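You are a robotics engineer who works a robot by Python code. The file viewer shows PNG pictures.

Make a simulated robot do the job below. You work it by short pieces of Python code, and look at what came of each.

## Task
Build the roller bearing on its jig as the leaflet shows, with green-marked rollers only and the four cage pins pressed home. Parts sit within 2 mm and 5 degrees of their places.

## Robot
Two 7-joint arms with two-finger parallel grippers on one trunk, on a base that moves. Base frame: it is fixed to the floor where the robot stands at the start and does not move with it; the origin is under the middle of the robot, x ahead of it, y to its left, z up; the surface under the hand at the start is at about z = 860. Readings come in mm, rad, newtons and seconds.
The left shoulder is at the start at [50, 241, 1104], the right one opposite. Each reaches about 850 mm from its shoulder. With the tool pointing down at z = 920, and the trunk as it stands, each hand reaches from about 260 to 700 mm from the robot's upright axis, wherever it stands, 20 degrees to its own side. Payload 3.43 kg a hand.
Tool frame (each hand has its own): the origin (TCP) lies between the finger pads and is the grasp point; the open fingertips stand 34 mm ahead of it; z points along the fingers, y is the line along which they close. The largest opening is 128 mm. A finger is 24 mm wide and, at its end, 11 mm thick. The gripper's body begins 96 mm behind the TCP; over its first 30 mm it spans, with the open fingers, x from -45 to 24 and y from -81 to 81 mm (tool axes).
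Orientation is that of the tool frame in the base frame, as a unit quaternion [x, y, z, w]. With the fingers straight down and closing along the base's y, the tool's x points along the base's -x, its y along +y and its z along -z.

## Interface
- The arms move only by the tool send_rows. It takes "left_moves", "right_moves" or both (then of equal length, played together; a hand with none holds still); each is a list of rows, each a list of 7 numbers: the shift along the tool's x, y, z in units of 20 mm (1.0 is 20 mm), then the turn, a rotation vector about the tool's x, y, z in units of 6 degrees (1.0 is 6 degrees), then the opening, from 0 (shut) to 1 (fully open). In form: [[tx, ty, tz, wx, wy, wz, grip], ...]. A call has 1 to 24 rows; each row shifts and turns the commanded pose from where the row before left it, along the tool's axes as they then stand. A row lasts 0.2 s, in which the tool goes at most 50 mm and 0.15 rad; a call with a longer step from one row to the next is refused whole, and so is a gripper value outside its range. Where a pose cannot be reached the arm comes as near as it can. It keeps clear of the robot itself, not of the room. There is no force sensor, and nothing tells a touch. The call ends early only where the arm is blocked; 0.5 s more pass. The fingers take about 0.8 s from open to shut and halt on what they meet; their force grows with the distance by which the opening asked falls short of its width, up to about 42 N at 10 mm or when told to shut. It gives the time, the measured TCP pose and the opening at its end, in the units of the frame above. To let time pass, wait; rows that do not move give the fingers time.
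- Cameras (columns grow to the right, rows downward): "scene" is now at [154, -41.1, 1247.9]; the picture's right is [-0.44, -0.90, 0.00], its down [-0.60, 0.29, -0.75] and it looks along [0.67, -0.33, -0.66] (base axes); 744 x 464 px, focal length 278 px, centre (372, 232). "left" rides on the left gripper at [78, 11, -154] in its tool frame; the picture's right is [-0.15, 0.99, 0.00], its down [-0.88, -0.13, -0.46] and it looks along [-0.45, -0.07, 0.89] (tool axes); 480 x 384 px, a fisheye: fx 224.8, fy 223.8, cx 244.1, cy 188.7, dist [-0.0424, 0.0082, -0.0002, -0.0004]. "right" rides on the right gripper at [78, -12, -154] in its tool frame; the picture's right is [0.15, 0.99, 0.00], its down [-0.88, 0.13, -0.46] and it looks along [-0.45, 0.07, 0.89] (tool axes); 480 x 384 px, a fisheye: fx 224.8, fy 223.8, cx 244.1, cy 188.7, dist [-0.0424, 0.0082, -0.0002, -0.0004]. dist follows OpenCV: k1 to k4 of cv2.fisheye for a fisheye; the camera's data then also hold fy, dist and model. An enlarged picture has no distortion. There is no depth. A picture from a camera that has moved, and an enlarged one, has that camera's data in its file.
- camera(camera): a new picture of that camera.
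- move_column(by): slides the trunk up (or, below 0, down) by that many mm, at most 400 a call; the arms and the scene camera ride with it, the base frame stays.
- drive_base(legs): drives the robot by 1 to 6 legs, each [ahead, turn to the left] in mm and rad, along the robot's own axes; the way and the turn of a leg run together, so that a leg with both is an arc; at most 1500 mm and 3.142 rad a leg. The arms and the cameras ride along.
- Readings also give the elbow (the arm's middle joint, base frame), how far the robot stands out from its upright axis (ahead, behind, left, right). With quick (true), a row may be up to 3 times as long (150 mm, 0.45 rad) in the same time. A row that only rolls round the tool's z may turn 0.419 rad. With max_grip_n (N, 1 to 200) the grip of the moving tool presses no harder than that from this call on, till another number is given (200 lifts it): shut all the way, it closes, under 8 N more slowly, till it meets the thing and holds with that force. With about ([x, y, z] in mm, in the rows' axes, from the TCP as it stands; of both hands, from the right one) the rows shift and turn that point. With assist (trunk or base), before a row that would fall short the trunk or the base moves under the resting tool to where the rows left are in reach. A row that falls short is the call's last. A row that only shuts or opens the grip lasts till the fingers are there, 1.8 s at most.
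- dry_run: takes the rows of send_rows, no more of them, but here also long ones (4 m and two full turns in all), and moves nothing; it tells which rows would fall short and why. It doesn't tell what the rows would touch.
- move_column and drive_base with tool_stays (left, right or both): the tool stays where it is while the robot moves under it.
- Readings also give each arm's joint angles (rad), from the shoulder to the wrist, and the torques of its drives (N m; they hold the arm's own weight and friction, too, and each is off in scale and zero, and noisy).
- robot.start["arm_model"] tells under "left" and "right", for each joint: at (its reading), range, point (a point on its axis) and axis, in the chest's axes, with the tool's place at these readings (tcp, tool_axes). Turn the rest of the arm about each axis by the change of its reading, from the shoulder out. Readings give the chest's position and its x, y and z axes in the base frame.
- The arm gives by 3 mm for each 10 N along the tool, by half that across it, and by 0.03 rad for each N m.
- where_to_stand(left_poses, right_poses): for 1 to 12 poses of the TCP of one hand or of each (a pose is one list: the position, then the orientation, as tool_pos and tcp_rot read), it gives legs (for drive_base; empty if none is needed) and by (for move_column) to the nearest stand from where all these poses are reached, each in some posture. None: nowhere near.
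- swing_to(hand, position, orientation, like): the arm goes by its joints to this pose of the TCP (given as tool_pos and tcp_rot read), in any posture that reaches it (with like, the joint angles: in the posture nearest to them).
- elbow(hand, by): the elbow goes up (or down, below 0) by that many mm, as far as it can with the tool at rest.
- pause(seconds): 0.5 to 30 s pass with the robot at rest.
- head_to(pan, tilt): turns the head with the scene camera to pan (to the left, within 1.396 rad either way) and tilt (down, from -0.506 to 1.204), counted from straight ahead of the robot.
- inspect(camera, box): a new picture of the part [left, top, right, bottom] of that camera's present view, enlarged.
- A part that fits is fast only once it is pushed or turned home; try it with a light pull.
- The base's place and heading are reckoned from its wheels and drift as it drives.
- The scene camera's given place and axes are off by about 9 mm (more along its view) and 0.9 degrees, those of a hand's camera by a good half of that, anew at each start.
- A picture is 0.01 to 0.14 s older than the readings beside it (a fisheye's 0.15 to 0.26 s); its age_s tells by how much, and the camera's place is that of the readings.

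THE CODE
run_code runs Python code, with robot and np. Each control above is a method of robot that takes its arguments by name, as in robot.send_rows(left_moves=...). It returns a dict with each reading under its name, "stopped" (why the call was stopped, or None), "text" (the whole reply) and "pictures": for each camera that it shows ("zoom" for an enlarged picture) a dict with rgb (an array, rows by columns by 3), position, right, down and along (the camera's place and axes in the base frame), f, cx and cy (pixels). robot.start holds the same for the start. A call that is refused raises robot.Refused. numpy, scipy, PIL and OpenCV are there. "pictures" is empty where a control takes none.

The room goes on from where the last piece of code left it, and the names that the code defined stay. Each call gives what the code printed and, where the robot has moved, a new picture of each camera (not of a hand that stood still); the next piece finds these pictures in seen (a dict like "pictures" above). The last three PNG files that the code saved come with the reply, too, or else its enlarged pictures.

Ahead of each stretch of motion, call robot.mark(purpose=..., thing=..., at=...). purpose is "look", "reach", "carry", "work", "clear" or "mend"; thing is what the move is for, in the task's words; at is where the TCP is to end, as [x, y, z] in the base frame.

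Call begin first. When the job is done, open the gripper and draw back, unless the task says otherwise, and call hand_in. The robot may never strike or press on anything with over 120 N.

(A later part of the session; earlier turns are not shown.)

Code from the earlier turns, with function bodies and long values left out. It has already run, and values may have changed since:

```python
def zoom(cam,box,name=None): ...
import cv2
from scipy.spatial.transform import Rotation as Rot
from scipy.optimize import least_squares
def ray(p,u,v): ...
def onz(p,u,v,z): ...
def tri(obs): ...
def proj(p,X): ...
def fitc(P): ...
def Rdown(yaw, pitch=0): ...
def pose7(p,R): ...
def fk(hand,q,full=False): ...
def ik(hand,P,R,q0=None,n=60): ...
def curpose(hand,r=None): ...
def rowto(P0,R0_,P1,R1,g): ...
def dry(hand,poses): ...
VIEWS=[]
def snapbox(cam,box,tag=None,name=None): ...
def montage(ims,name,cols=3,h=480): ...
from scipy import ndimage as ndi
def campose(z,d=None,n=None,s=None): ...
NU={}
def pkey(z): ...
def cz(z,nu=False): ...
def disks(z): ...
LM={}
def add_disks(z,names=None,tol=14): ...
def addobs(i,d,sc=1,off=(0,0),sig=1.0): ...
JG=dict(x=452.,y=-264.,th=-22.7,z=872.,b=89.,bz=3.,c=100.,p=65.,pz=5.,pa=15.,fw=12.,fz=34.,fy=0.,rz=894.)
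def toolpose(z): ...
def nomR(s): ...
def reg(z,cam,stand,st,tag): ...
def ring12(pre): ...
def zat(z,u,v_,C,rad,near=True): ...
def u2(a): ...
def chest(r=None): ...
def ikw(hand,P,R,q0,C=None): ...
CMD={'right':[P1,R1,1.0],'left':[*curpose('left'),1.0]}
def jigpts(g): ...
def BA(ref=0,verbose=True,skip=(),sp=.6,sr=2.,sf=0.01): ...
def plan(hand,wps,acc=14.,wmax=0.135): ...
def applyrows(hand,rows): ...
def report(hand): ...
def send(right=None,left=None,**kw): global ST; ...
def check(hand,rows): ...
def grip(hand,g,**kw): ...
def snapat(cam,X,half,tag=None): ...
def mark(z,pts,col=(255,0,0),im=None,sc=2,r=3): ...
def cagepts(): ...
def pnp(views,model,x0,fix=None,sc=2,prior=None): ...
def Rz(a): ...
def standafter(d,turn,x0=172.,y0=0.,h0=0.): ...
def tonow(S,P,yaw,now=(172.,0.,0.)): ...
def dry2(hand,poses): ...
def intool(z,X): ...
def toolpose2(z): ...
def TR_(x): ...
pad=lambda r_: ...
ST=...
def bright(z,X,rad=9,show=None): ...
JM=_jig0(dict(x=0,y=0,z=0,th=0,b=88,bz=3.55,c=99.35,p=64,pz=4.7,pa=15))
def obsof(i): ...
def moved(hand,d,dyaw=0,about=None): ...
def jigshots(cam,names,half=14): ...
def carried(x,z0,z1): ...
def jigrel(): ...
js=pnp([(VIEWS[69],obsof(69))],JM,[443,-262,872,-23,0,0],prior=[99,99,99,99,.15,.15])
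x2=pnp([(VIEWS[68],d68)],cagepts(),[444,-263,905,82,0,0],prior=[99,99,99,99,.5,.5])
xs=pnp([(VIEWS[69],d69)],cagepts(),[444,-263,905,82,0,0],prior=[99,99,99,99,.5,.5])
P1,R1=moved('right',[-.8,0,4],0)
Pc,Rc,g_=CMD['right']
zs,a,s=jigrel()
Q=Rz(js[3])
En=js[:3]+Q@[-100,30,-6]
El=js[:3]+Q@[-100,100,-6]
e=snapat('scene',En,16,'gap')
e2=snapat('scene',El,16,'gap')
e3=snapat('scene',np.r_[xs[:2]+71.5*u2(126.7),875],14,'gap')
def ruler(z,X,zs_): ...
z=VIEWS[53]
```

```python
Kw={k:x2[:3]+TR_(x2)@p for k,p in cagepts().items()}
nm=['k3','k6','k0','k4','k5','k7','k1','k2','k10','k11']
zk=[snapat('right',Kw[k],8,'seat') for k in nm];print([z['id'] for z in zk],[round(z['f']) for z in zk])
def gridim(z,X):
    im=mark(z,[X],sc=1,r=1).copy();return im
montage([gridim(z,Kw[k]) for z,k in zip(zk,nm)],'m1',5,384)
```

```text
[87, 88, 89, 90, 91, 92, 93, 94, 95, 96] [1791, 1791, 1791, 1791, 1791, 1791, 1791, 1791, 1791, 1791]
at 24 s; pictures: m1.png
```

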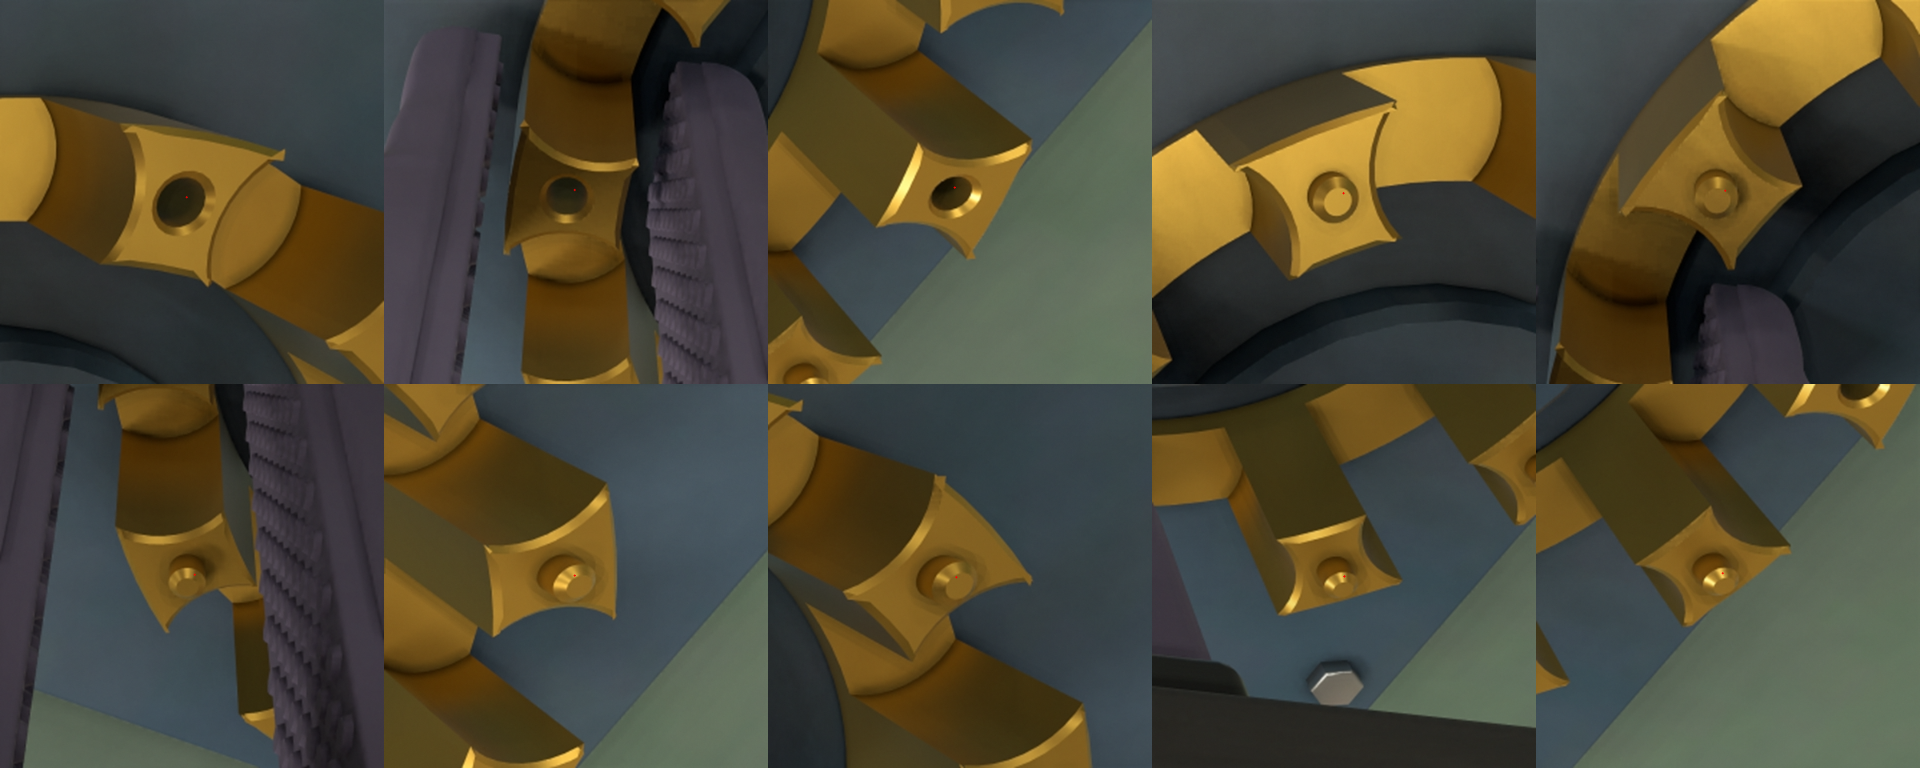

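```python
uv=dict(k3=(185,203),k6=(182,200),k0=(188,195),k4=(186,201),k5=(181,199),k7=(186,202),k1=(194,202),k2=(191,199),k10=(186,204),k11=(185,202))
vs=[(z,{k:uv[k]}) for z,k in zip(zk,nm)]
jv=[(VIEWS[78],dict(NR=(179,190))),(VIEWS[79],dict(NL=(174,199))),(VIEWS[95],dict(FL=(185,302)))]
for KS in(3.5,4,4.5,5):
    xc=pnp(vs,cagepts(),[444,-263,905,82,0,0],sc=.8)
KS=4.;xc=pnp(vs,cagepts(),[444,-263,905,82,0,0],sc=.8)
jr=pnp(jv,JM,[443,-262,872,-23,xc[4],xc[5]],sc=.8,prior=[99,99,99,99,.05,.05]);print(TR_(jr).T@(xc[:3]-jr[:3]),xc[3]-jr[3])
jr=pnp(jv,JM,[443,-262,872,-23,xc[4],xc[5]],sc=.8,prior=[99,99,99,99,1,1]);print(TR_(jr).T@(xc[:3]-jr[:3]),xc[3]-jr[3])
# post height from corner pairs (top corner, foot corner) in the same tile
def height(z,top,foot,ztop):
    c=cz(z);X=onz(c,top[0]/.8,top[1]/.8,ztop);o,d=ray(c,foot[0]/.8,foot[1]/.8);t=(X[:2]-o[:2])@d[:2]/(d[:2]@d[:2]);return X[2]-(o+t*d)[2],np.linalg.norm(X[:2]-xc[:2])
print(height(zk[8],(129,157),(73,44),xc[2]-.8),height(zk[8],(214,132),(157,21),xc[2]-.8),height(zk[2],(151,143),(51,55),xc[2]-.8))
```

```text
pnp [ 442.43 -263.54  907.64   81.52   -0.31    0.15] rms 1.67 sd [0.05 0.04 0.08 0.03 0.07 0.07]
pnp [ 442.44 -263.52  907.19   81.54   -0.29    0.18] rms 1.48 sd [0.04 0.04 0.07 0.03 0.07 0.07]
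pnp [ 442.46 -263.53  906.73   81.51   -0.3     0.22] rms 1.85 sd [0.04 0.04 0.08 0.03 0.07 0.07]
pnp [ 442.51 -263.53  906.22   81.48   -0.23    0.21] rms 2.61 sd [0.04 0.04 0.08 0.03 0.07 0.07]
pnp [ 442.44 -263.52  907.19   81.54   -0.29    0.18] rms 1.48 sd [0.04 0.04 0.07 0.03 0.07 0.07]
pnp [ 443.15 -263.27  872.46  -23.36   -0.28    0.2 ] rms 0.26 sd [0.04 0.05 0.1  0.02 0.03 0.03]
[-0.59 -0.71 34.73] 104.90834231149712
pnp [ 443.22 -263.3   872.79  -23.33   -0.47    0.36] rms 0.1 sd [0.12 0.06 0.63 0.06 0.36 0.22]
[-0.72 -0.85 34.39] 104.87344596824714
(np.float64(28.175053542244427), np.float64(56.670637191417114)) (np.float64(27.273366418804812), np.float64(56.53952176878354)) (np.float64(27.244456075486028), np.float64(56.400852553361716))
at 24 s; pictures: none, as the robot has not moved
```

```python
P,R=toolpose2(zk[0]);print('post in tool',R.T@(xc[:3]+TR_(xc)@cagepts()['k6']-P))
Pc,Rc,g_=CMD['right']
robot.mark(purpose="mend",thing="cage",at=[435,-325,917.5])
grip('right',0)
P1,R1=moved('right',[3.5,1.6,-3],0)
send(right=plan('right',[(P1,R1,0,2)],acc=4))
def scenejig():
    s=snapbox('scene',[235,222,415,372],'jig');return s
s=snapat('scene',[444,-262,880],135,'jig');print(s['id']);montage([s],'m2',1,928)
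```

```text
post in tool [-0.58 -0.77 12.09]
right t 25.1 at [ 431.7 -326.3  919.3] err [-3.26 -0.26 -0.2 ] rot(deg) [-0.1   0.24  0.07] open 14.6 q [ 1.77  0.6  -1.66  1.71  1.74 -1.57  0.75] tq [12.23  0.29  6.03 -1.22  0.07 -0.03  0.02] stopped None
right t 26.0 at [ 433.7 -325.4  919.9] err [-4.76 -0.96  3.4 ] rot(deg) [0.02 0.34 0.07] open 14.6 q [ 1.77  0.59 -1.66  1.7   1.74 -1.58  0.74] tq [ 9.64 -1.48  5.37 -1.54 -0.65  1.67  0.19] stopped None
97
at 26 s; pictures: scene, right, m2.png
```

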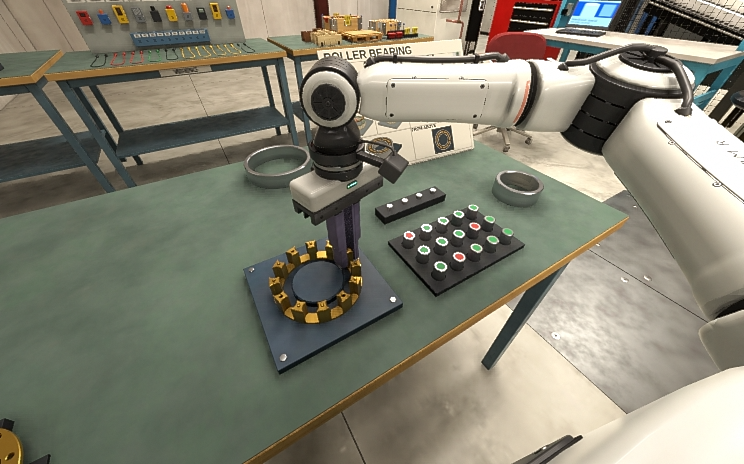

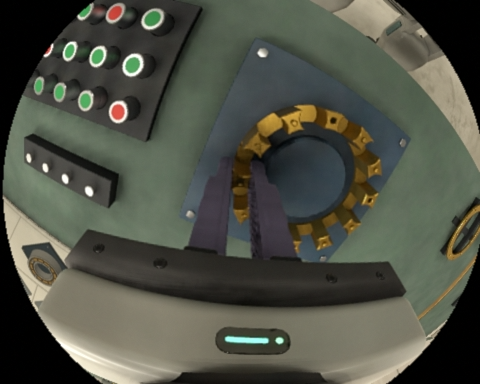

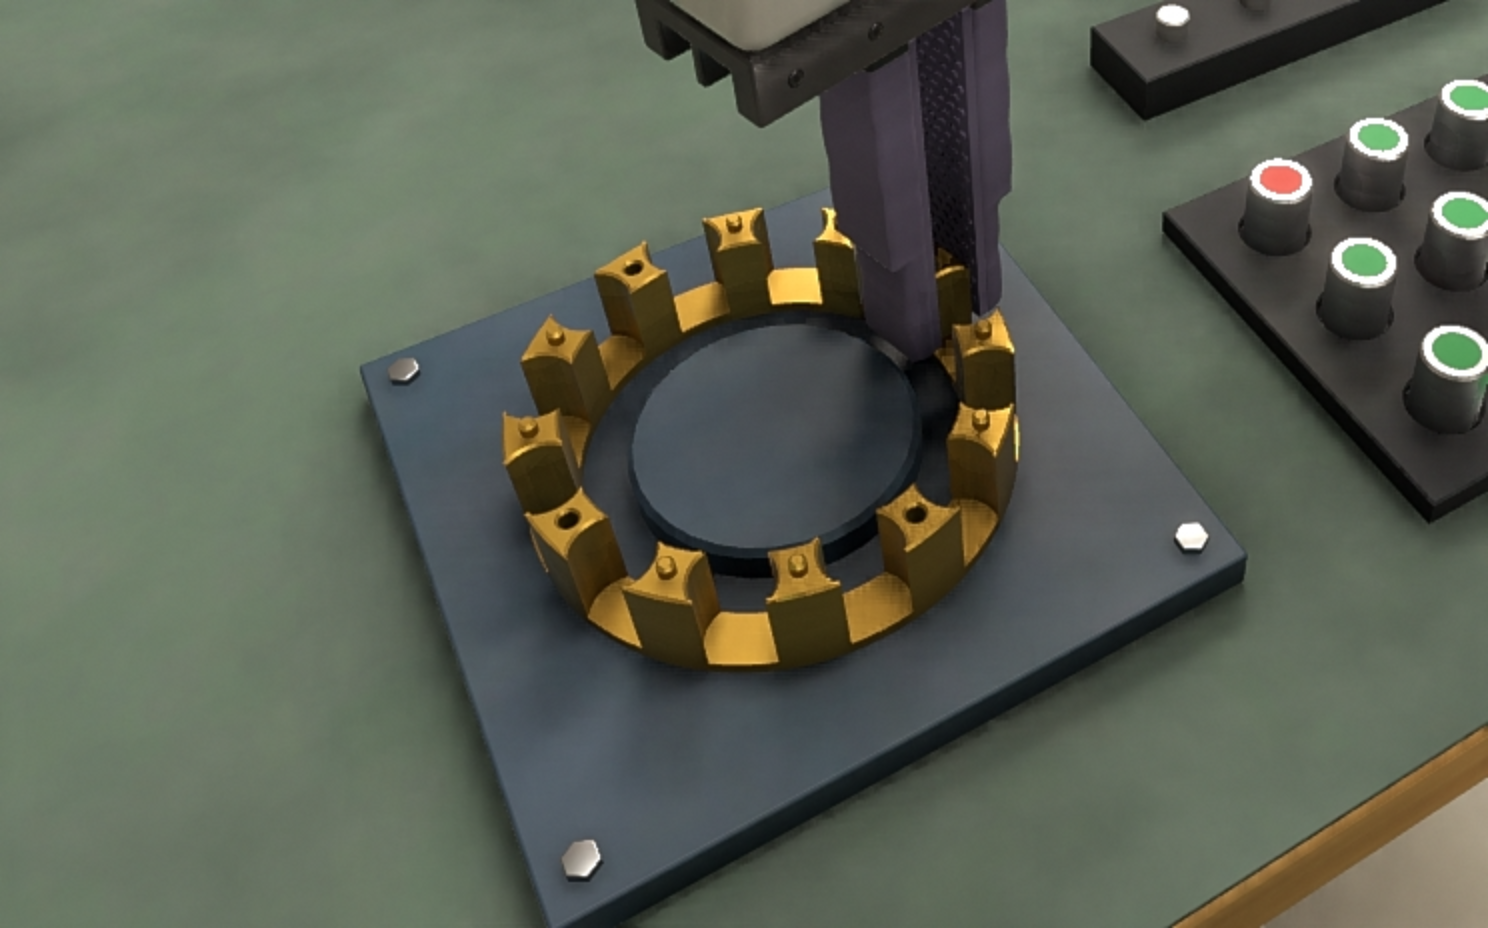

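```python
nm2=['k3','k6','k0','k4','k5','k1','k2','k10']
zk2=[snapat('right',Kw[k],8,'seat') for k in nm2]+[snapat('right',LM[k],8,'jig') for k in('NR','NL')];print([z['id'] for z in zk2])
montage(zk2,'m3',5,384)
```

```text
[98, 99, 100, 101, 102, 103, 104, 105, 106, 107]
at 26 s; pictures: m3.png
```

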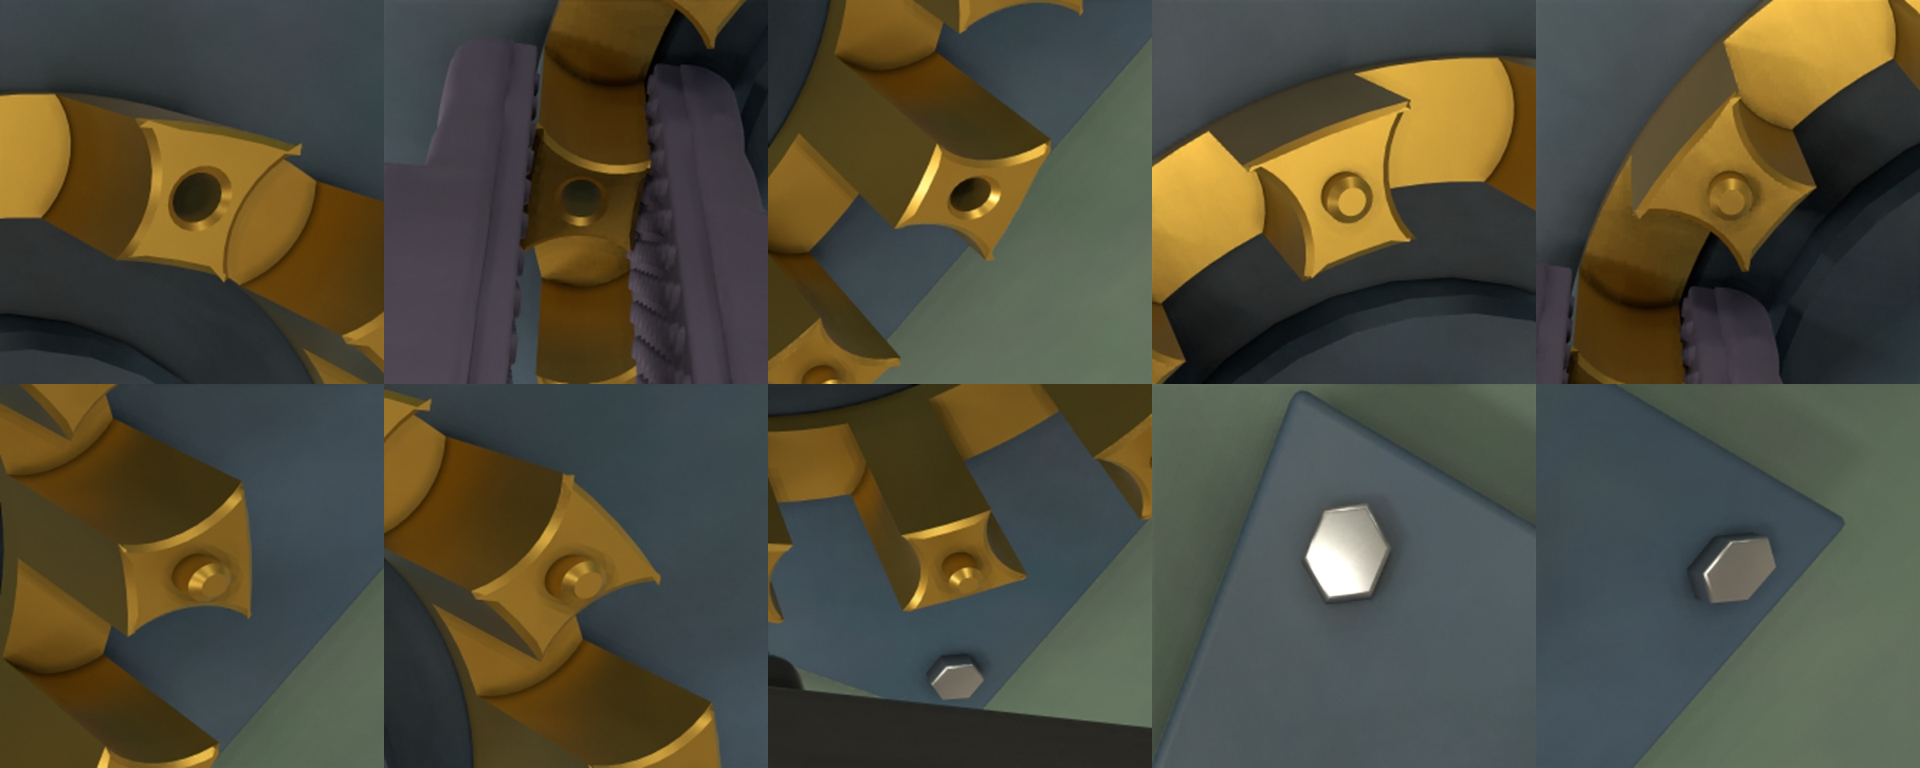

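```python
uv2=dict(k3=(200,198),k6=(197,202),k0=(207,197),k4=(198,203),k5=(196,201),k1=(213,202),k2=(200,200),k10=(195,200))
vs2=[(z,{k:uv2[k]}) for z,k in zip(zk2,nm2)]
jv2=[(VIEWS[106],dict(NR=(195,169))),(VIEWS[107],dict(NL=(203,187))),(VIEWS[105],dict(FL=(189,297)))]
xc2=pnp(vs2,cagepts(),[444,-263,905,82,0,0],sc=.8)
for pr in(.05,1):
    jr2=pnp(jv2,JM,[443,-262,872,-23,xc2[4],xc2[5]],sc=.8,prior=[99,99,99,99,pr,pr]);print(TR_(jr2).T@(xc2[:3]-jr2[:3]),xc2[3]-jr2[3])
im=VIEWS[99]['rgb'][200:305,195:300].astype(float);montage([np.clip(cv2.resize(im,(630,630),interpolation=cv2.INTER_CUBIC)*2.2,0,255).astype(np.uint8)],'m4',1,630)
```

```text
pnp [ 442.15 -261.86  907.47   81.93   -0.     -0.06] rms 1.94 sd [0.05 0.06 0.11 0.04 0.09 0.09]
pnp [ 441.84 -261.97  872.81  -23.44    0.01   -0.03] rms 0.35 sd [0.04 0.05 0.11 0.02 0.03 0.03]
[ 0.25  0.24 34.67] 105.36673726670284
pnp [ 441.93 -262.    873.16  -23.4    -0.18    0.17] rms 0.11 sd [0.12 0.06 0.59 0.06 0.34 0.21]
[ 0.09  0.08 34.31] 105.32415753425418
at 26 s; pictures: m4.png
```

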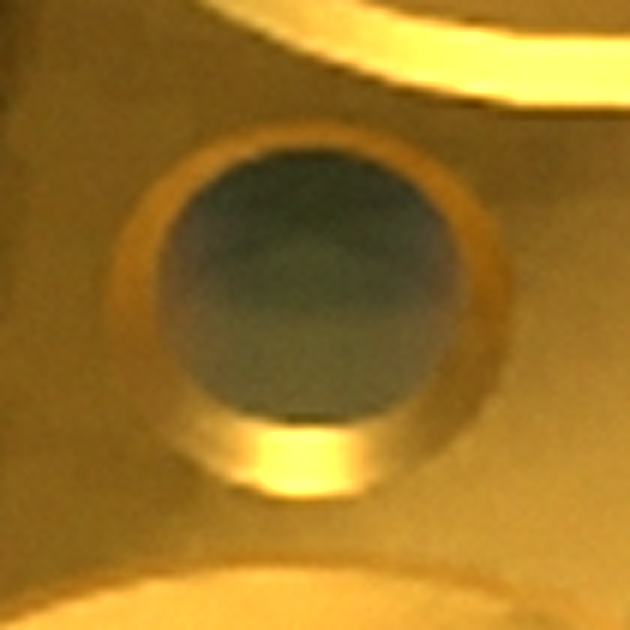

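```python
addobs(106,dict(NR=(195,169)),.8,sig=1.5);addobs(107,dict(NL=(203,187)),.8,sig=1.5);addobs(105,dict(FL=(189,297)),.8,sig=1.5)
t1=snapbox('right',[75,0,182,130],'tray');print(add_disks(t1))
P1,R1=moved('right',[-3.0,-1.2,3.5],0);Pc,Rc,g_=CMD['right']
robot.mark(purpose="clear",thing="cage",at=list(map(float,P1+[0,0,40])))
send(right=[rowto(Pc,Rc,P1,R1,24/128),[0,0,0,0,0,0,24/128]])
YT=JG['th'];GO=30/128
Ph=np.r_[LM['r5'][:2],JG['rz']+34+9]
robot.mark(purpose="reach",thing="green-marked roller",at=list(map(float,Ph)))
rows=plan('right',[(np.r_[P1[:2],968],R1,24/128,22,20),(np.r_[Ph[:2],968],Rdown(YT),GO,36,22),(Ph,Rdown(YT),GO,16)])
print(len(rows));send(right=rows)
```

```text
13
right t 26.9 at [ 434.8 -326.   919.3] err [-0.66 -0.36 -0.7 ] rot(deg) [0.02 0.23 0.19] open 23.7 q [ 1.77  0.6  -1.66  1.7   1.74 -1.58  0.74] tq [11.18  0.39  5.89 -1.38  0.06  0.05  0.07] stopped None
9
right t 29.3 at [ 331.3 -416.9  935.3] err [-2.28 -0.12 -0.66] rot(deg) [-0.04  0.36  0.04] open 29.7 q [ 1.84  1.03 -1.68  1.95  1.75 -1.64  0.83] tq [ 9.8  -1.7   5.82 -1.57  0.07 -0.11  0.07] stopped None
at 29 s; pictures: scene, right, 234_zoom.png
```

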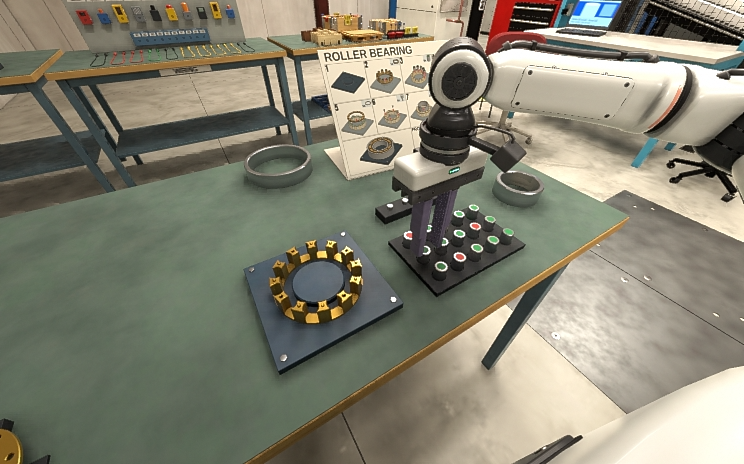

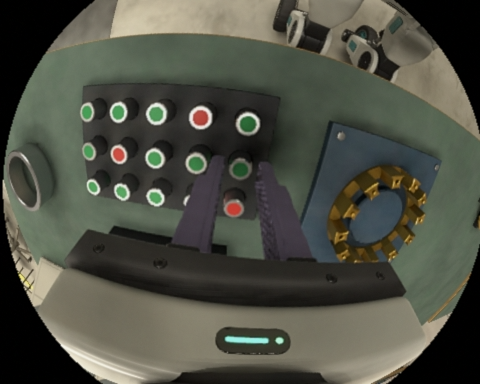

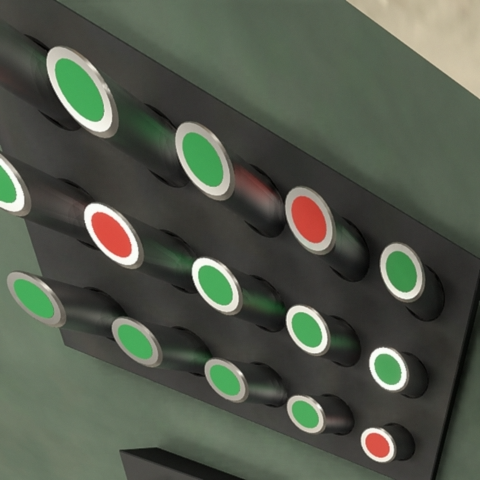

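```python
Pc,Rc,g_=CMD['right'];CMD['right']=[Pc+[-1.4,.15,-.6],Rot.from_rotvec(np.radians([-.04,.3,.03])).as_matrix()@Rc,g_]
w=[snapbox('right',[170,100,270,222],'tray'),snapbox('right',[75,95,180,210],'tray'),snapbox('scene',[390,195,525,292],'tray')];print([add_disks(z) for z in w])
s=snapbox('scene',[238,222,412,375],'jig');zs=[snapat('right',LM[k],8,'jig') for k in('NR','NL')];a=snapat('right',[443,-262,895],88,'cage');print(s['id'],[z['id'] for z in zs],a['id'])
c=cz(w[0])
for col,u,v_,A,ax in disks(w[0]):
    X=onz(c,u,v_,JG['rz']);t=np.linspace(0,2*np.pi,60,endpoint=False);uvs=proj(c,X+np.c_[np.cos(t),np.sin(t),0*t]);print(col,X,'disk radius',np.sqrt(A/cv2.contourArea(uvs.astype(np.float32))))
montage([s],'n1',1,928);montage(zs+[w[0]],'n2',3,384);montage([a],'n3',1,960)
```

```text
[5, 9, 10]
112 [113, 114] 115
g [ 292.64 -399.87  892.96] disk radius 7.349797367684809
g [ 316.4  -455.82  892.96] disk radius 7.353321706057489
g [ 332.93 -417.25  892.96] disk radius 7.434173084118372
r [ 275.99 -438.34  892.96] disk radius 7.289256309669103
r [ 373.37 -434.67  892.96] disk radius 7.568012611862755
at 29 s; pictures: n1.png, n2.png, n3.png
```

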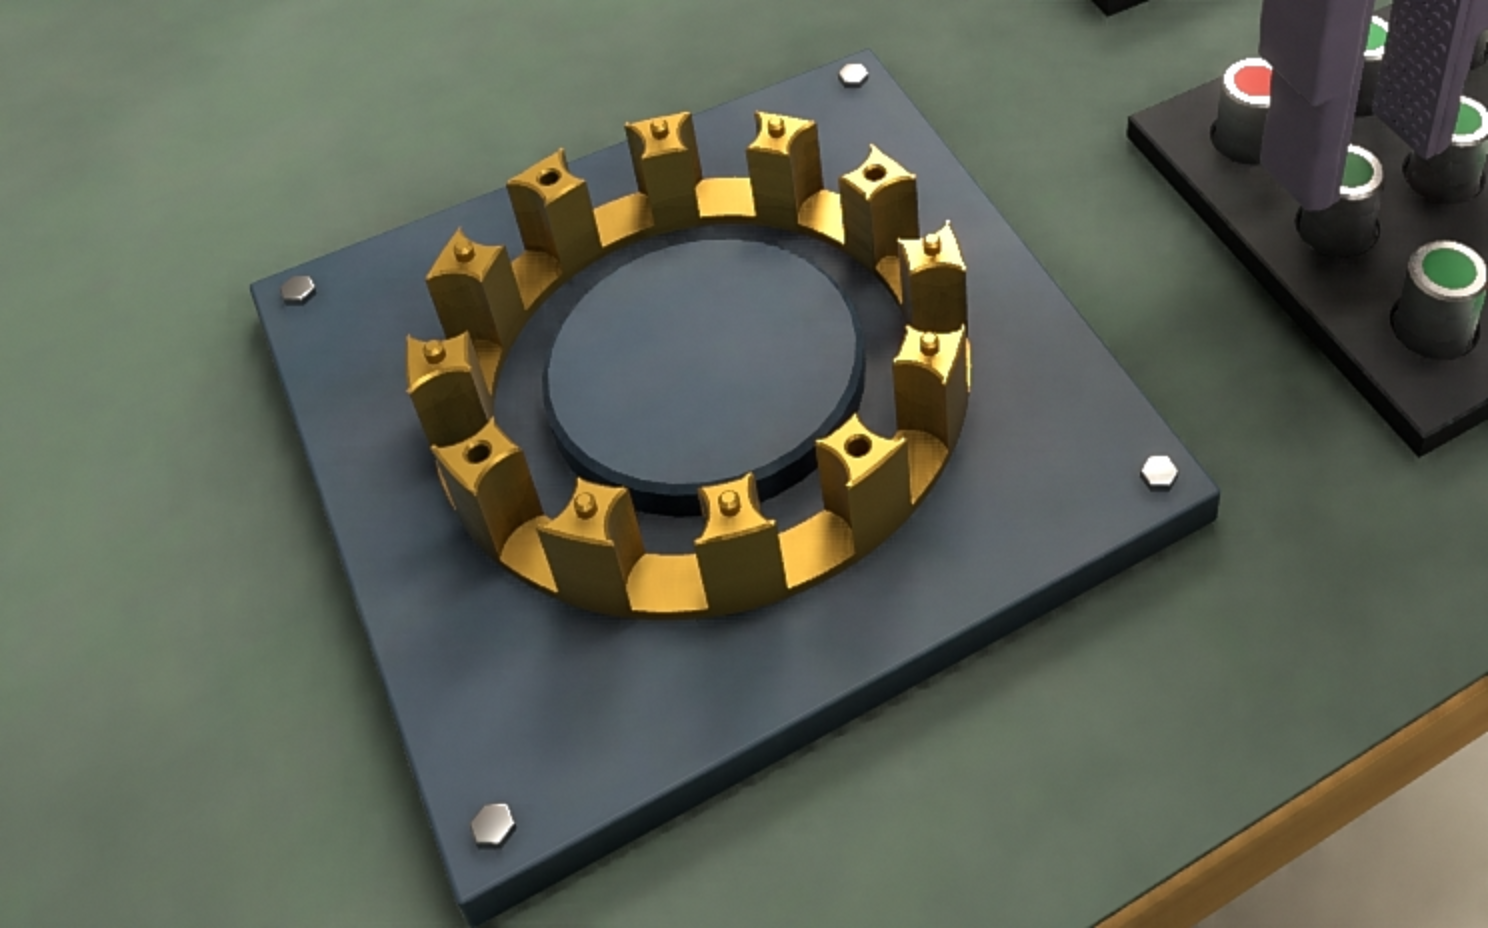

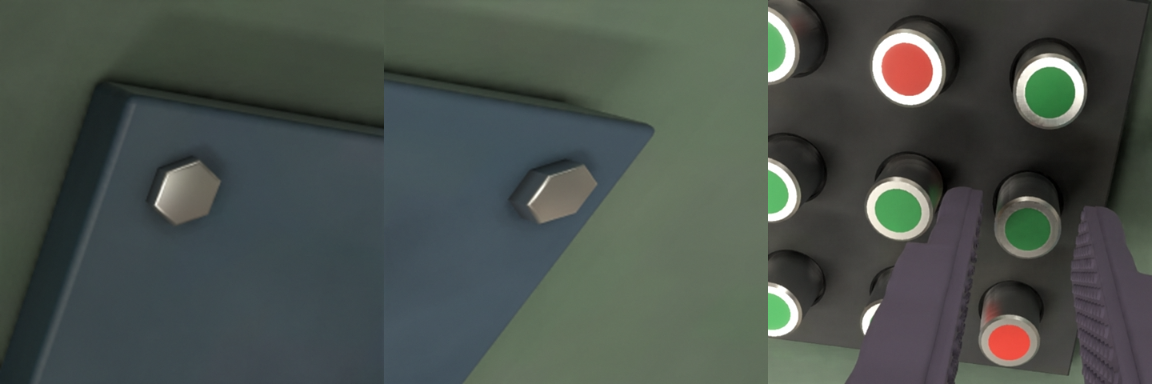

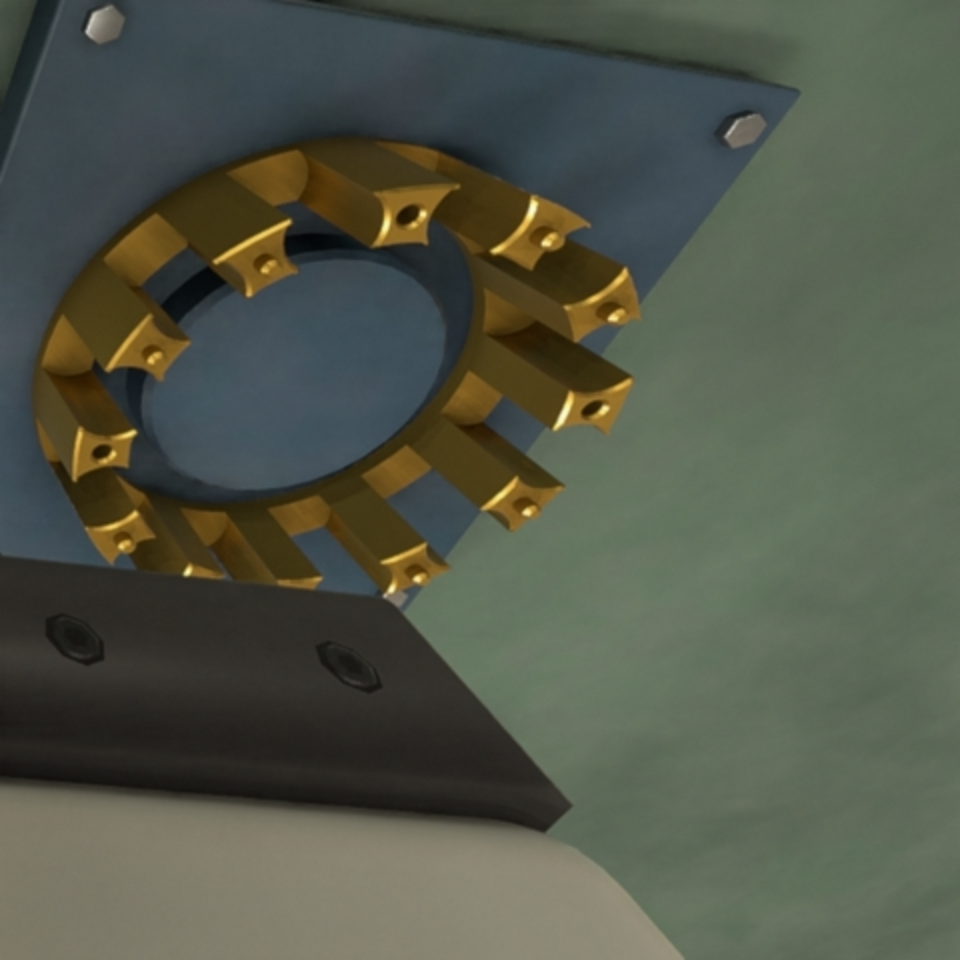

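```python
import time
addobs(112,dict(FL=(298,288),FR=(853,73),NL=(493,824),NR=(1159,470),m0=(478,452),m1=(586,498),m2=(729,497),m3=(858,445),m4=(930,340),m5=(933,238),m6=(875,172),m7=(777,122),m8=(660,124),m9=(549,177),m10=(463,245),m11=(433,346)),2)
addobs(113,dict(NR=(188,192)),.8,sig=1.5);addobs(114,dict(NL=(178,193)),.8,sig=1.5)
addobs(115,dict(m3=(409,214),m4=(269,267),m5=(156,359),m6=(102,451),m7=(126,546),m2=(552,240),m1=(621,317),m0=(595,409),m11=(529,511),m10=(422,579)),2)
for z,k in zip(zk2,nm2):addobs(z['id'],{'m'+k[1:]:uv2[k]},.8,sig=2.)
JG.update(mx=443.5,my=-262.,ma=82.,mz=906.,ms=4.)
_jig1=jigpts
def jigpts(g):
    o=_jig1(g)
    for k in range(12):
        a=np.radians(g['ma']+30*k);o['m%d'%k]=np.array([g['mx']+g['p']*np.cos(a),g['my']+g['p']*np.sin(a),g['mz']+(g['ms'] if k%3 else 0)])
    return o
t0=time.time();BA(ref=2,verbose=False);print(time.time()-t0)
for k in NU:
    if k[1]==2:print(k[0],k[2:5],NU[k])
print(np.array([LM['r%d'%i] for i in range(15)]))
```

```text
cost 175.93102059304627
scene [ -6.92   0.52  -1.44 -13.14   5.98  -3.55] +- [0.59 0.86 0.91 1.08 1.25 1.17]
left [-2.35 -1.82 -1.19  4.32 -1.1   3.08] +- [0.44 0.62 1.14 1.81 1.62 1.49]
right [ 0.74 -1.61  2.35 -6.26 13.34 -3.19] +- [0.3  0.51 1.04 0.94 0.96 1.24]
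x=442.83±0.44 y=-262.21±0.34 th=-23.27±0.07 z=872.34±1.13 b=87.73±0.10 bz=3.53±0.22 c=99.06±0.13 p=63.84±0.09 pz=4.65±0.23 pa=14.93±0.09 fw=11.32±0.14 fz=33.84±0.93 fy=0.56±0.23 rz=893.24±1.12 kx=835.75±0.66 ky=-258.03±0.65 ka=10.23±0.11 kz=892.10±1.17 ks=3.68±0.24 fs=0.00±0.01 fl=-0.00±0.01 fr=-0.00±0.01 mx=443.13±0.45 my=-262.21±0.35 ma=82.02±0.10 mz=906.68±1.13 ms=3.75±0.20 {0: array([-3.05, -2.97, -9.25, -0.18]), 1: array([-6.38, -3.45, -9.88,  0.06])}
16.472388744354248
left (np.float64(499.6), np.float64(236.7), np.float64(1183.4)) [-0.17  0.59  0.1  -1.83 -0.95  0.63]
right (np.float64(360.2), np.float64(-326.0), np.float64(1118.6)) [-0.08 -0.53 -0.53 -0.21  0.51 -1.42]
scene (np.float64(207.5), np.float64(-89.7), np.float64(1245.3)) [ 0.1   0.14 -0.44 -0.36  0.54  0.25]
right (np.float64(256.3), np.float64(-396.4), np.float64(1089.6)) [ 0.08 -0.14 -0.04 -0.17  1.92  1.01]
right (np.float64(355.1), np.float64(-326.1), np.float64(1075.0)) [-0.14  0.51  1.69 -0.66  0.49 -2.19]
right (np.float64(355.2), np.float64(-326.6), np.float64(1073.2)) [ 0.13  0.17  0.24 -0.32  0.16  0.14]
right (np.float64(358.6), np.float64(-324.5), np.float64(1081.4)) [-0.56  0.35 -0.81 -0.48  0.49 -0.07]
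scene (np.float64(206.6), np.float64(-89.4), np.float64(1245.5)) [ 0.14  0.12 -0.58 -0.22 -0.01 -0.17]
scene (np.float64(206.9), np.float64(-89.4), np.float64(1245.5)) [ 0.05  0.11 -0.17 -0.59  0.03 -0.02]
scene (np.float64(207.1), np.float64(-89.8), np.float64(1245.3)) [ 0.09  0.06 -0.2  -0.35 -0.03  0.01]
[[ 373.1  -434.08  893.27]
 [ 356.59 -472.55  893.24]
 [ 340.07 -511.05  893.24]
 [ 323.54 -549.55  893.22]
 [ 307.   -588.12  893.19]
 [ 332.81 -416.76  893.25]
 [ 316.29 -455.23  893.25]
 [ 299.75 -493.74  893.22]
 [ 283.19 -532.21  893.24]
 [ 266.62 -570.71  893.23]
 [ 292.52 -399.43  893.24]
 [ 275.97 -437.88  893.24]
 [ 259.42 -476.37  893.24]
 [ 242.84 -514.88  893.21]
 [ 226.28 -553.38  893.25]]
at 29 s; pictures: none, as the robot has not moved
```

```python
def cagemesh(Ri=56.6,Ro=71.4,rp=11.4,H=32.4,B=4.):
    F=[]
    def arc(c,r,a0,a1,n):return [np.array(c)+r*u2(a) for a in np.linspace(a0,a1,n)]
    def hit(R):return np.degrees(np.arccos((R*R+64*64-rp*rp)/(2*R*64)))
    ao,ai=15-hit(Ro),15-hit(Ri);c=64*u2(15);ang=lambda p:np.degrees(np.arctan2(*(p-c)[::-1]))%360
    side=arc(c,rp,ang(Ro*u2(ao)),ang(Ri*u2(ai)),7);poly=np.array(arc([0,0],Ro,-ao,ao,4)[1:-1]+side+arc([0,0],Ri,ai,-ai,4)[1:-1]+[p*[1,-1] for p in side[::-1]])
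    for k in range(12):
        Q=Rz(30*k)[:2,:2];p=poly@Q.T;c0=64*u2(30*k)
        for i in range(len(p)):
            a,b=p[i],p[(i+1)%len(p)];F.append([[*a,-.6],[*b,-.6],[*b,B-H],[*a,B-H]]);F.append([[*a,-.6],[*b,-.6],[*c0,0],[*c0,0]])
        if k%3:
            s=arc(c0,2.3,0,360,9)
            for a,b in zip(s[:-1],s[1:]):F.append([[*a,0],[*b,0],[*b,3.3],[*a,3.3]])
    for a in range(0,360,5):
        i0,i1,o0,o1=Ri*u2(a),Ri*u2(a+5),Ro*u2(a),Ro*u2(a+5)
        F+=[[[*i0,B-H],[*i1,B-H],[*o1,B-H],[*o0,B-H]],[[*i0,B-H],[*i1,B-H],[*i1,-H],[*i0,-H]],[[*o0,B-H],[*o1,B-H],[*o1,-H],[*o0,-H]]]
    return np.array(F,float)
def render(c,F,ss=2):
    H,W=c['rgb'].shape[:2];uv=((proj(c,F.reshape(-1,3))*ss-.5)*16).reshape(len(F),-1,2);m=np.zeros((H*ss,W*ss),np.uint8)
    ok=(uv[...,0].max(1)>0)&(uv[...,0].min(1)<W*ss*16)&(uv[...,1].max(1)>0)&(uv[...,1].min(1)<H*ss*16)&(abs(uv).max((1,2))<1e6)
    for p in np.round(uv[ok]).astype(np.int32):cv2.fillConvexPoly(m,p,255,cv2.LINE_8,4)
    return cv2.resize(m,(W,H),interpolation=cv2.INTER_AREA).astype(np.float32)/255
def hullmask(c,pts,m,grow=0):
    uv=proj(c,np.array(pts));cv2.fillConvexPoly(m,cv2.convexHull(np.clip(uv,-5000,5000).astype(np.int32)),1)
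def cyl(C,r,z0,z1,n=20):return [[*(np.array(C[:2])+r*u2(a)),z_] for a in np.linspace(0,360,n,endpoint=False) for z_ in(z0,z1)]
def brassmask(z):
    im=ndi.gaussian_filter(z['rgb'].astype(np.float32),(.6,.6,0));r,g,b=im[...,0],im[...,1],im[...,2]
    return np.clip(((r-b)/(r+b+8)-.12)/.2,0,1)*np.clip((r-g)/(r+g+8)/.02+1,0,1),im
def fitsil(z,F,x0,unk=(),free=(0,1,2,3),show=False,seg=brassmask,sigs=(4,2,1.2),quiet=False,prior=None):
    c=cz(z);M,im=seg(z);r,g,b=im[...,0],im[...,1],im[...,2];U_=np.zeros(M.shape,np.uint8)
    for pts in unk:hullmask(c,pts,U_)
    if z['cam']!='scene':
        P,R=toolpose2(z);o=z['st'][z['cam']+'_opening']/2
        for s in(-1,1):
            hullmask(c,[P+R@[x_,s*y_,z_] for x_ in(-13.5,13.5) for y_,z_ in((o-2,35.5),(o+12,35.5),(o-2,-5),(o+15,-5))],U_)
            hullmask(c,[P+R@[x_,s*y_,z_] for x_ in(-15,15) for y_,z_ in((o-2,4),(o+20,4),(o-2,-85),(o+25,-85))],U_)
        hullmask(c,[P+R@[x_,y_,z_] for x_ in(-30,17) for y_ in(-70,70) for z_ in(-94,-110)],U_)
    W_=(U_==0).astype(np.float32);x=np.array(x0,float);st=np.array([.3,.3,.6,.25,.4,.4]);free=list(free)
    for sg in sigs:
        G=lambda a:cv2.GaussianBlur(a,(0,0),sg);Wg=(G(W_)>.97)
        f=lambda x:G(render(c,F@TR_(x).T+x[:3]))
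        Mg=G(M)
        for it in range(4):
            f0=f(x);sel=Wg&(f0>.03)&(f0<.97);e=(Mg-f0)[sel];Jm=np.stack([((f(x+np.eye(6)[j]*st[j])-f(x-np.eye(6)[j]*st[j]))/(2*st[j]))[sel] for j in free],1)
            w_=1/(1+(e/.25)**2);A_=Jm.T@(Jm*w_[:,None]);b_=Jm.T@(e*w_)
            if prior is not None:
                pw=np.diag(2/np.array(prior,float)[free]**2);A_=A_+pw;b_=b_+pw@(np.array(x0)-x)[free]
            dx=np.linalg.solve(A_+1e-6*np.eye(len(free)),b_);x[free]+=np.clip(dx,-3,3)
            if abs(dx).max()<.03:break
    rms=float(np.sqrt((e**2).mean()))
    if not quiet:print('sil',x,'n',sel.sum(),'rms %.3f'%rms)
    if show:
        m=render(c,F@TR_(x).T+x[:3]);o=cv2.resize(z['rgb'],None,fx=2,fy=2,interpolation=cv2.INTER_CUBIC);m2=cv2.resize(m,None,fx=2,fy=2)>.5
        ed=m2&~ndi.binary_erosion(m2)&(cv2.resize(W_,None,fx=2,fy=2)>.5);o[ed]=(255,0,0);z['ov']=o
    z['silrms']=rms;z['siln']=int(sel.sum())
    return x
CM=cagemesh();XC=np.array([JG['mx'],JG['my'],JG['mz'],JG['ma'],0,0])
t0=time.time()
for i in(82,115,112):fitsil(VIEWS[i],CM,XC,show=True)
print(time.time()-t0,XC)
montage([VIEWS[82]['ov'],VIEWS[115]['ov']],'o1',2,960)
```

```text
sil [ 442.85 -263.17  906.52   81.68    0.      0.  ] n 7800 rms 0.164
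sil [ 444.31 -261.92  905.57   82.      0.      0.  ] n 8541 rms 0.161
sil [ 445.   -263.41  904.45   82.01    0.      0.  ] n 8261 rms 0.188
1.8646714687347412 [ 443.13 -262.21  906.68   82.02    0.      0.  ]
at 29 s; pictures: o1.png
```

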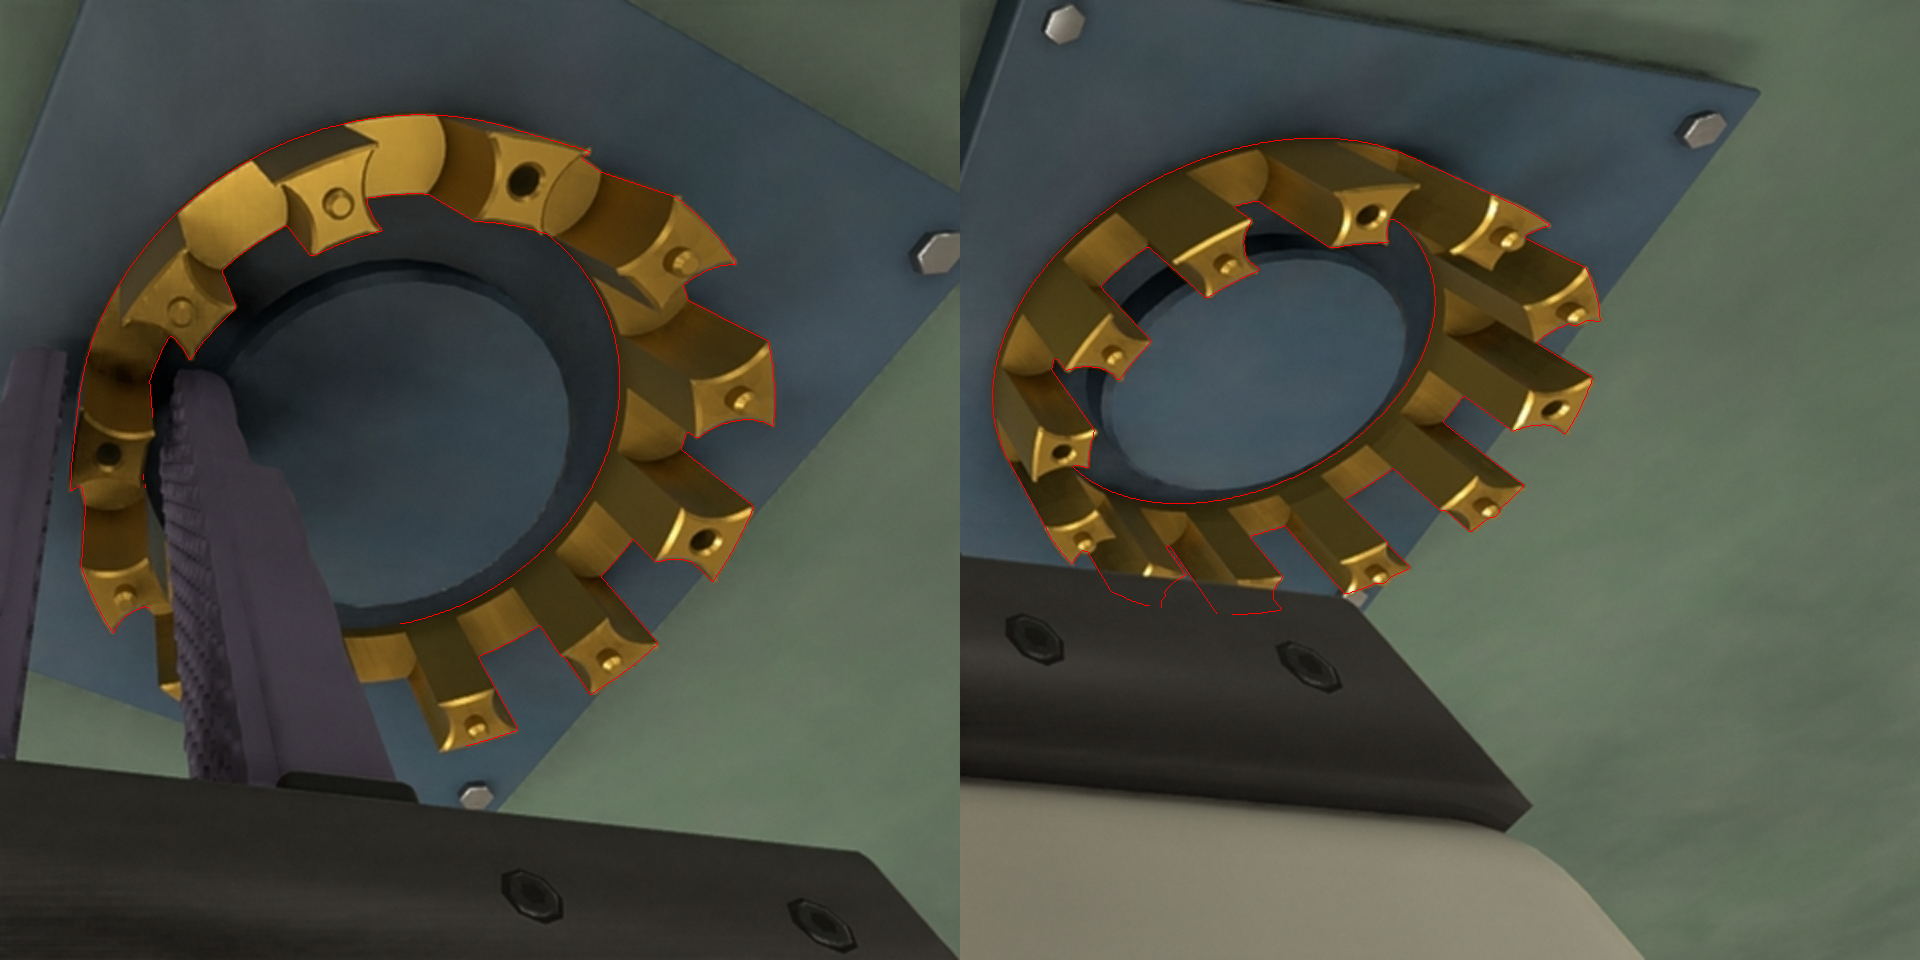

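```python
import inspect as _i
_hm=hullmask
def hullmask(c,pts,m,grow=0):
    pts=np.array(pts)
    if len(pts)==8 and c['cam']!='scene' and np.ptp(pts,axis=0).max()>100 and np.linalg.norm(pts.mean(0)-c['position'])<120:
        P,R=toolpose2(c['raw']) if 'raw' in c else (None,None)
        if P is not None:pts=[P+R@[x_,y_,z_] for x_ in(-30,24) for y_ in(-85,85) for z_ in(-91,-110)]
    _hm(c,pts,m)
_cz=cz
def cz(z,nu=False):
    o=_cz(z,nu);o['raw']=z.get('raw',z);return o
RZ=JG['rz'];DEPTH=14.;LROLL=28.
ontray={i:True for i in range(15)}
def trayfit(z,skip=()):
    c=cz(z);obs=[]
    for col,u,v_,A,ax in disks(z):
        X=onz(c,u,v_,RZ);d=[np.linalg.norm((LM['r%d'%i]-X)[:2]) for i in range(15)];i=int(np.argmin(d));obs.append((i,d[i],col,u,v_,X))
    good=[o for o in obs if o[1]<4 and ontray[o[0]] and o[0] not in skip];dz=0.
    if len(good)>=3:
        Pm=np.array([LM['r%d'%o[0]] for o in good]);Pm=Pm.mean(0)+(Pm-Pm.mean(0))*1.003
        s=least_squares(lambda x:np.r_[((proj(c,(Pm-Pm.mean(0))@Rz(x[3]).T+Pm.mean(0)+x[:3])-np.array([o[3:5] for o in good]))/.3).ravel(),x[2]/.8,x[3]/.3],np.zeros(4),loss='soft_l1');dz=s.x[2]
    return obs,dz
BIAS=np.zeros(2)
def lookroller(i):
    z=snapat('right',LM['r%d'%i],62,'pick');obs,dz=trayfit(z,skip=());c=cz(z);P,R=toolpose2(z)
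    t=min(obs,key=lambda o:np.linalg.norm((o[5]-LM['r%d'%i])[:2]));X=onz(c,t[3],t[4],RZ+dz)
    print('roller',i,t[2],'seen',len(obs),'off its place',(X-LM['r%d'%i]),'tool->roller',X-P)
    return z,t[2],X,P,R
def pick(i):
    z,col,X,P,R=lookroller(i)
    if col!='g' or np.linalg.norm((X-LM['r%d'%i])[:2])>3.5:print('NOT AS EXPECTED');montage([z],'p',1,600);return None
    Pc,Rc,g_=CMD['right'];d=X-P-R@np.r_[BIAS,0];Pg=Pc+[d[0],d[1],d[2]+34-DEPTH];Rg=Rdown(round((np.degrees(np.arctan2(-Rc[1,0],-Rc[0,0]))-YT)/90)*90+YT)
    robot.mark(purpose="reach",thing="green-marked roller",at=list(map(float,Pg)))
    send(right=plan('right',[(np.r_[Pg[:2],Pc[2]-7],Rg,GO,9),(Pg,Rg,GO,11)]))
    if curpose('right')[0][2]-Pg[2]>2.5:print('BLOCKED');return None
    grip('right',0)
    z=snapat('right',LM['r%d'%i],62,'pick');obs,dz=trayfit(z,skip=(i,));c=cz(z);P,R=toolpose2(z)
    t=min(obs,key=lambda o:np.linalg.norm((o[5]-LM['r%d'%i])[:2]));X=onz(c,t[3],t[4],RZ+dz);h=R.T@(X-P);print('in hand',h,'dz',round(dz,2),'moved',X-LM['r%d'%i])
    if not 18<ST['right_opening']<24:print('BAD GRIP');return None
    ontray[i]=False;HELD.update(h=h,z=z,i=i);return h
HELD={}
h=pick(5);montage([HELD['z']],'p',1,600)
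```

```text
roller 5 g seen 5 off its place [ 0.35 -0.41 -0.21] tool->roller [  1.63  -0.17 -41.63]
right t 30.3 at [ 332.8 -417.8  913.4] err [-1.01 -1.   -0.33] rot(deg) [-0.07  0.25  0.04] open 29.7 q [ 1.8   1.03 -1.69  1.95  1.71 -1.6   0.83] tq [ 9.24 -0.48  5.77 -0.85  0.    0.01  0.08] stopped None
right t 31.1 at [ 332.7 -417.9  913.3] err [-1.11 -1.1  -0.43] rot(deg) [-0.07  0.25  0.04] open 20.5 q [ 1.8   1.03 -1.69  1.95  1.71 -1.6   0.83] tq [ 9.43 -1.09  5.74 -1.08  0.07 -0.12  0.06] stopped None
in hand [  0.37 -41.92  20.01] dz -1.07 moved [-16.71 -39.28  -1.08]
at 31 s; pictures: scene, right, p.png
```

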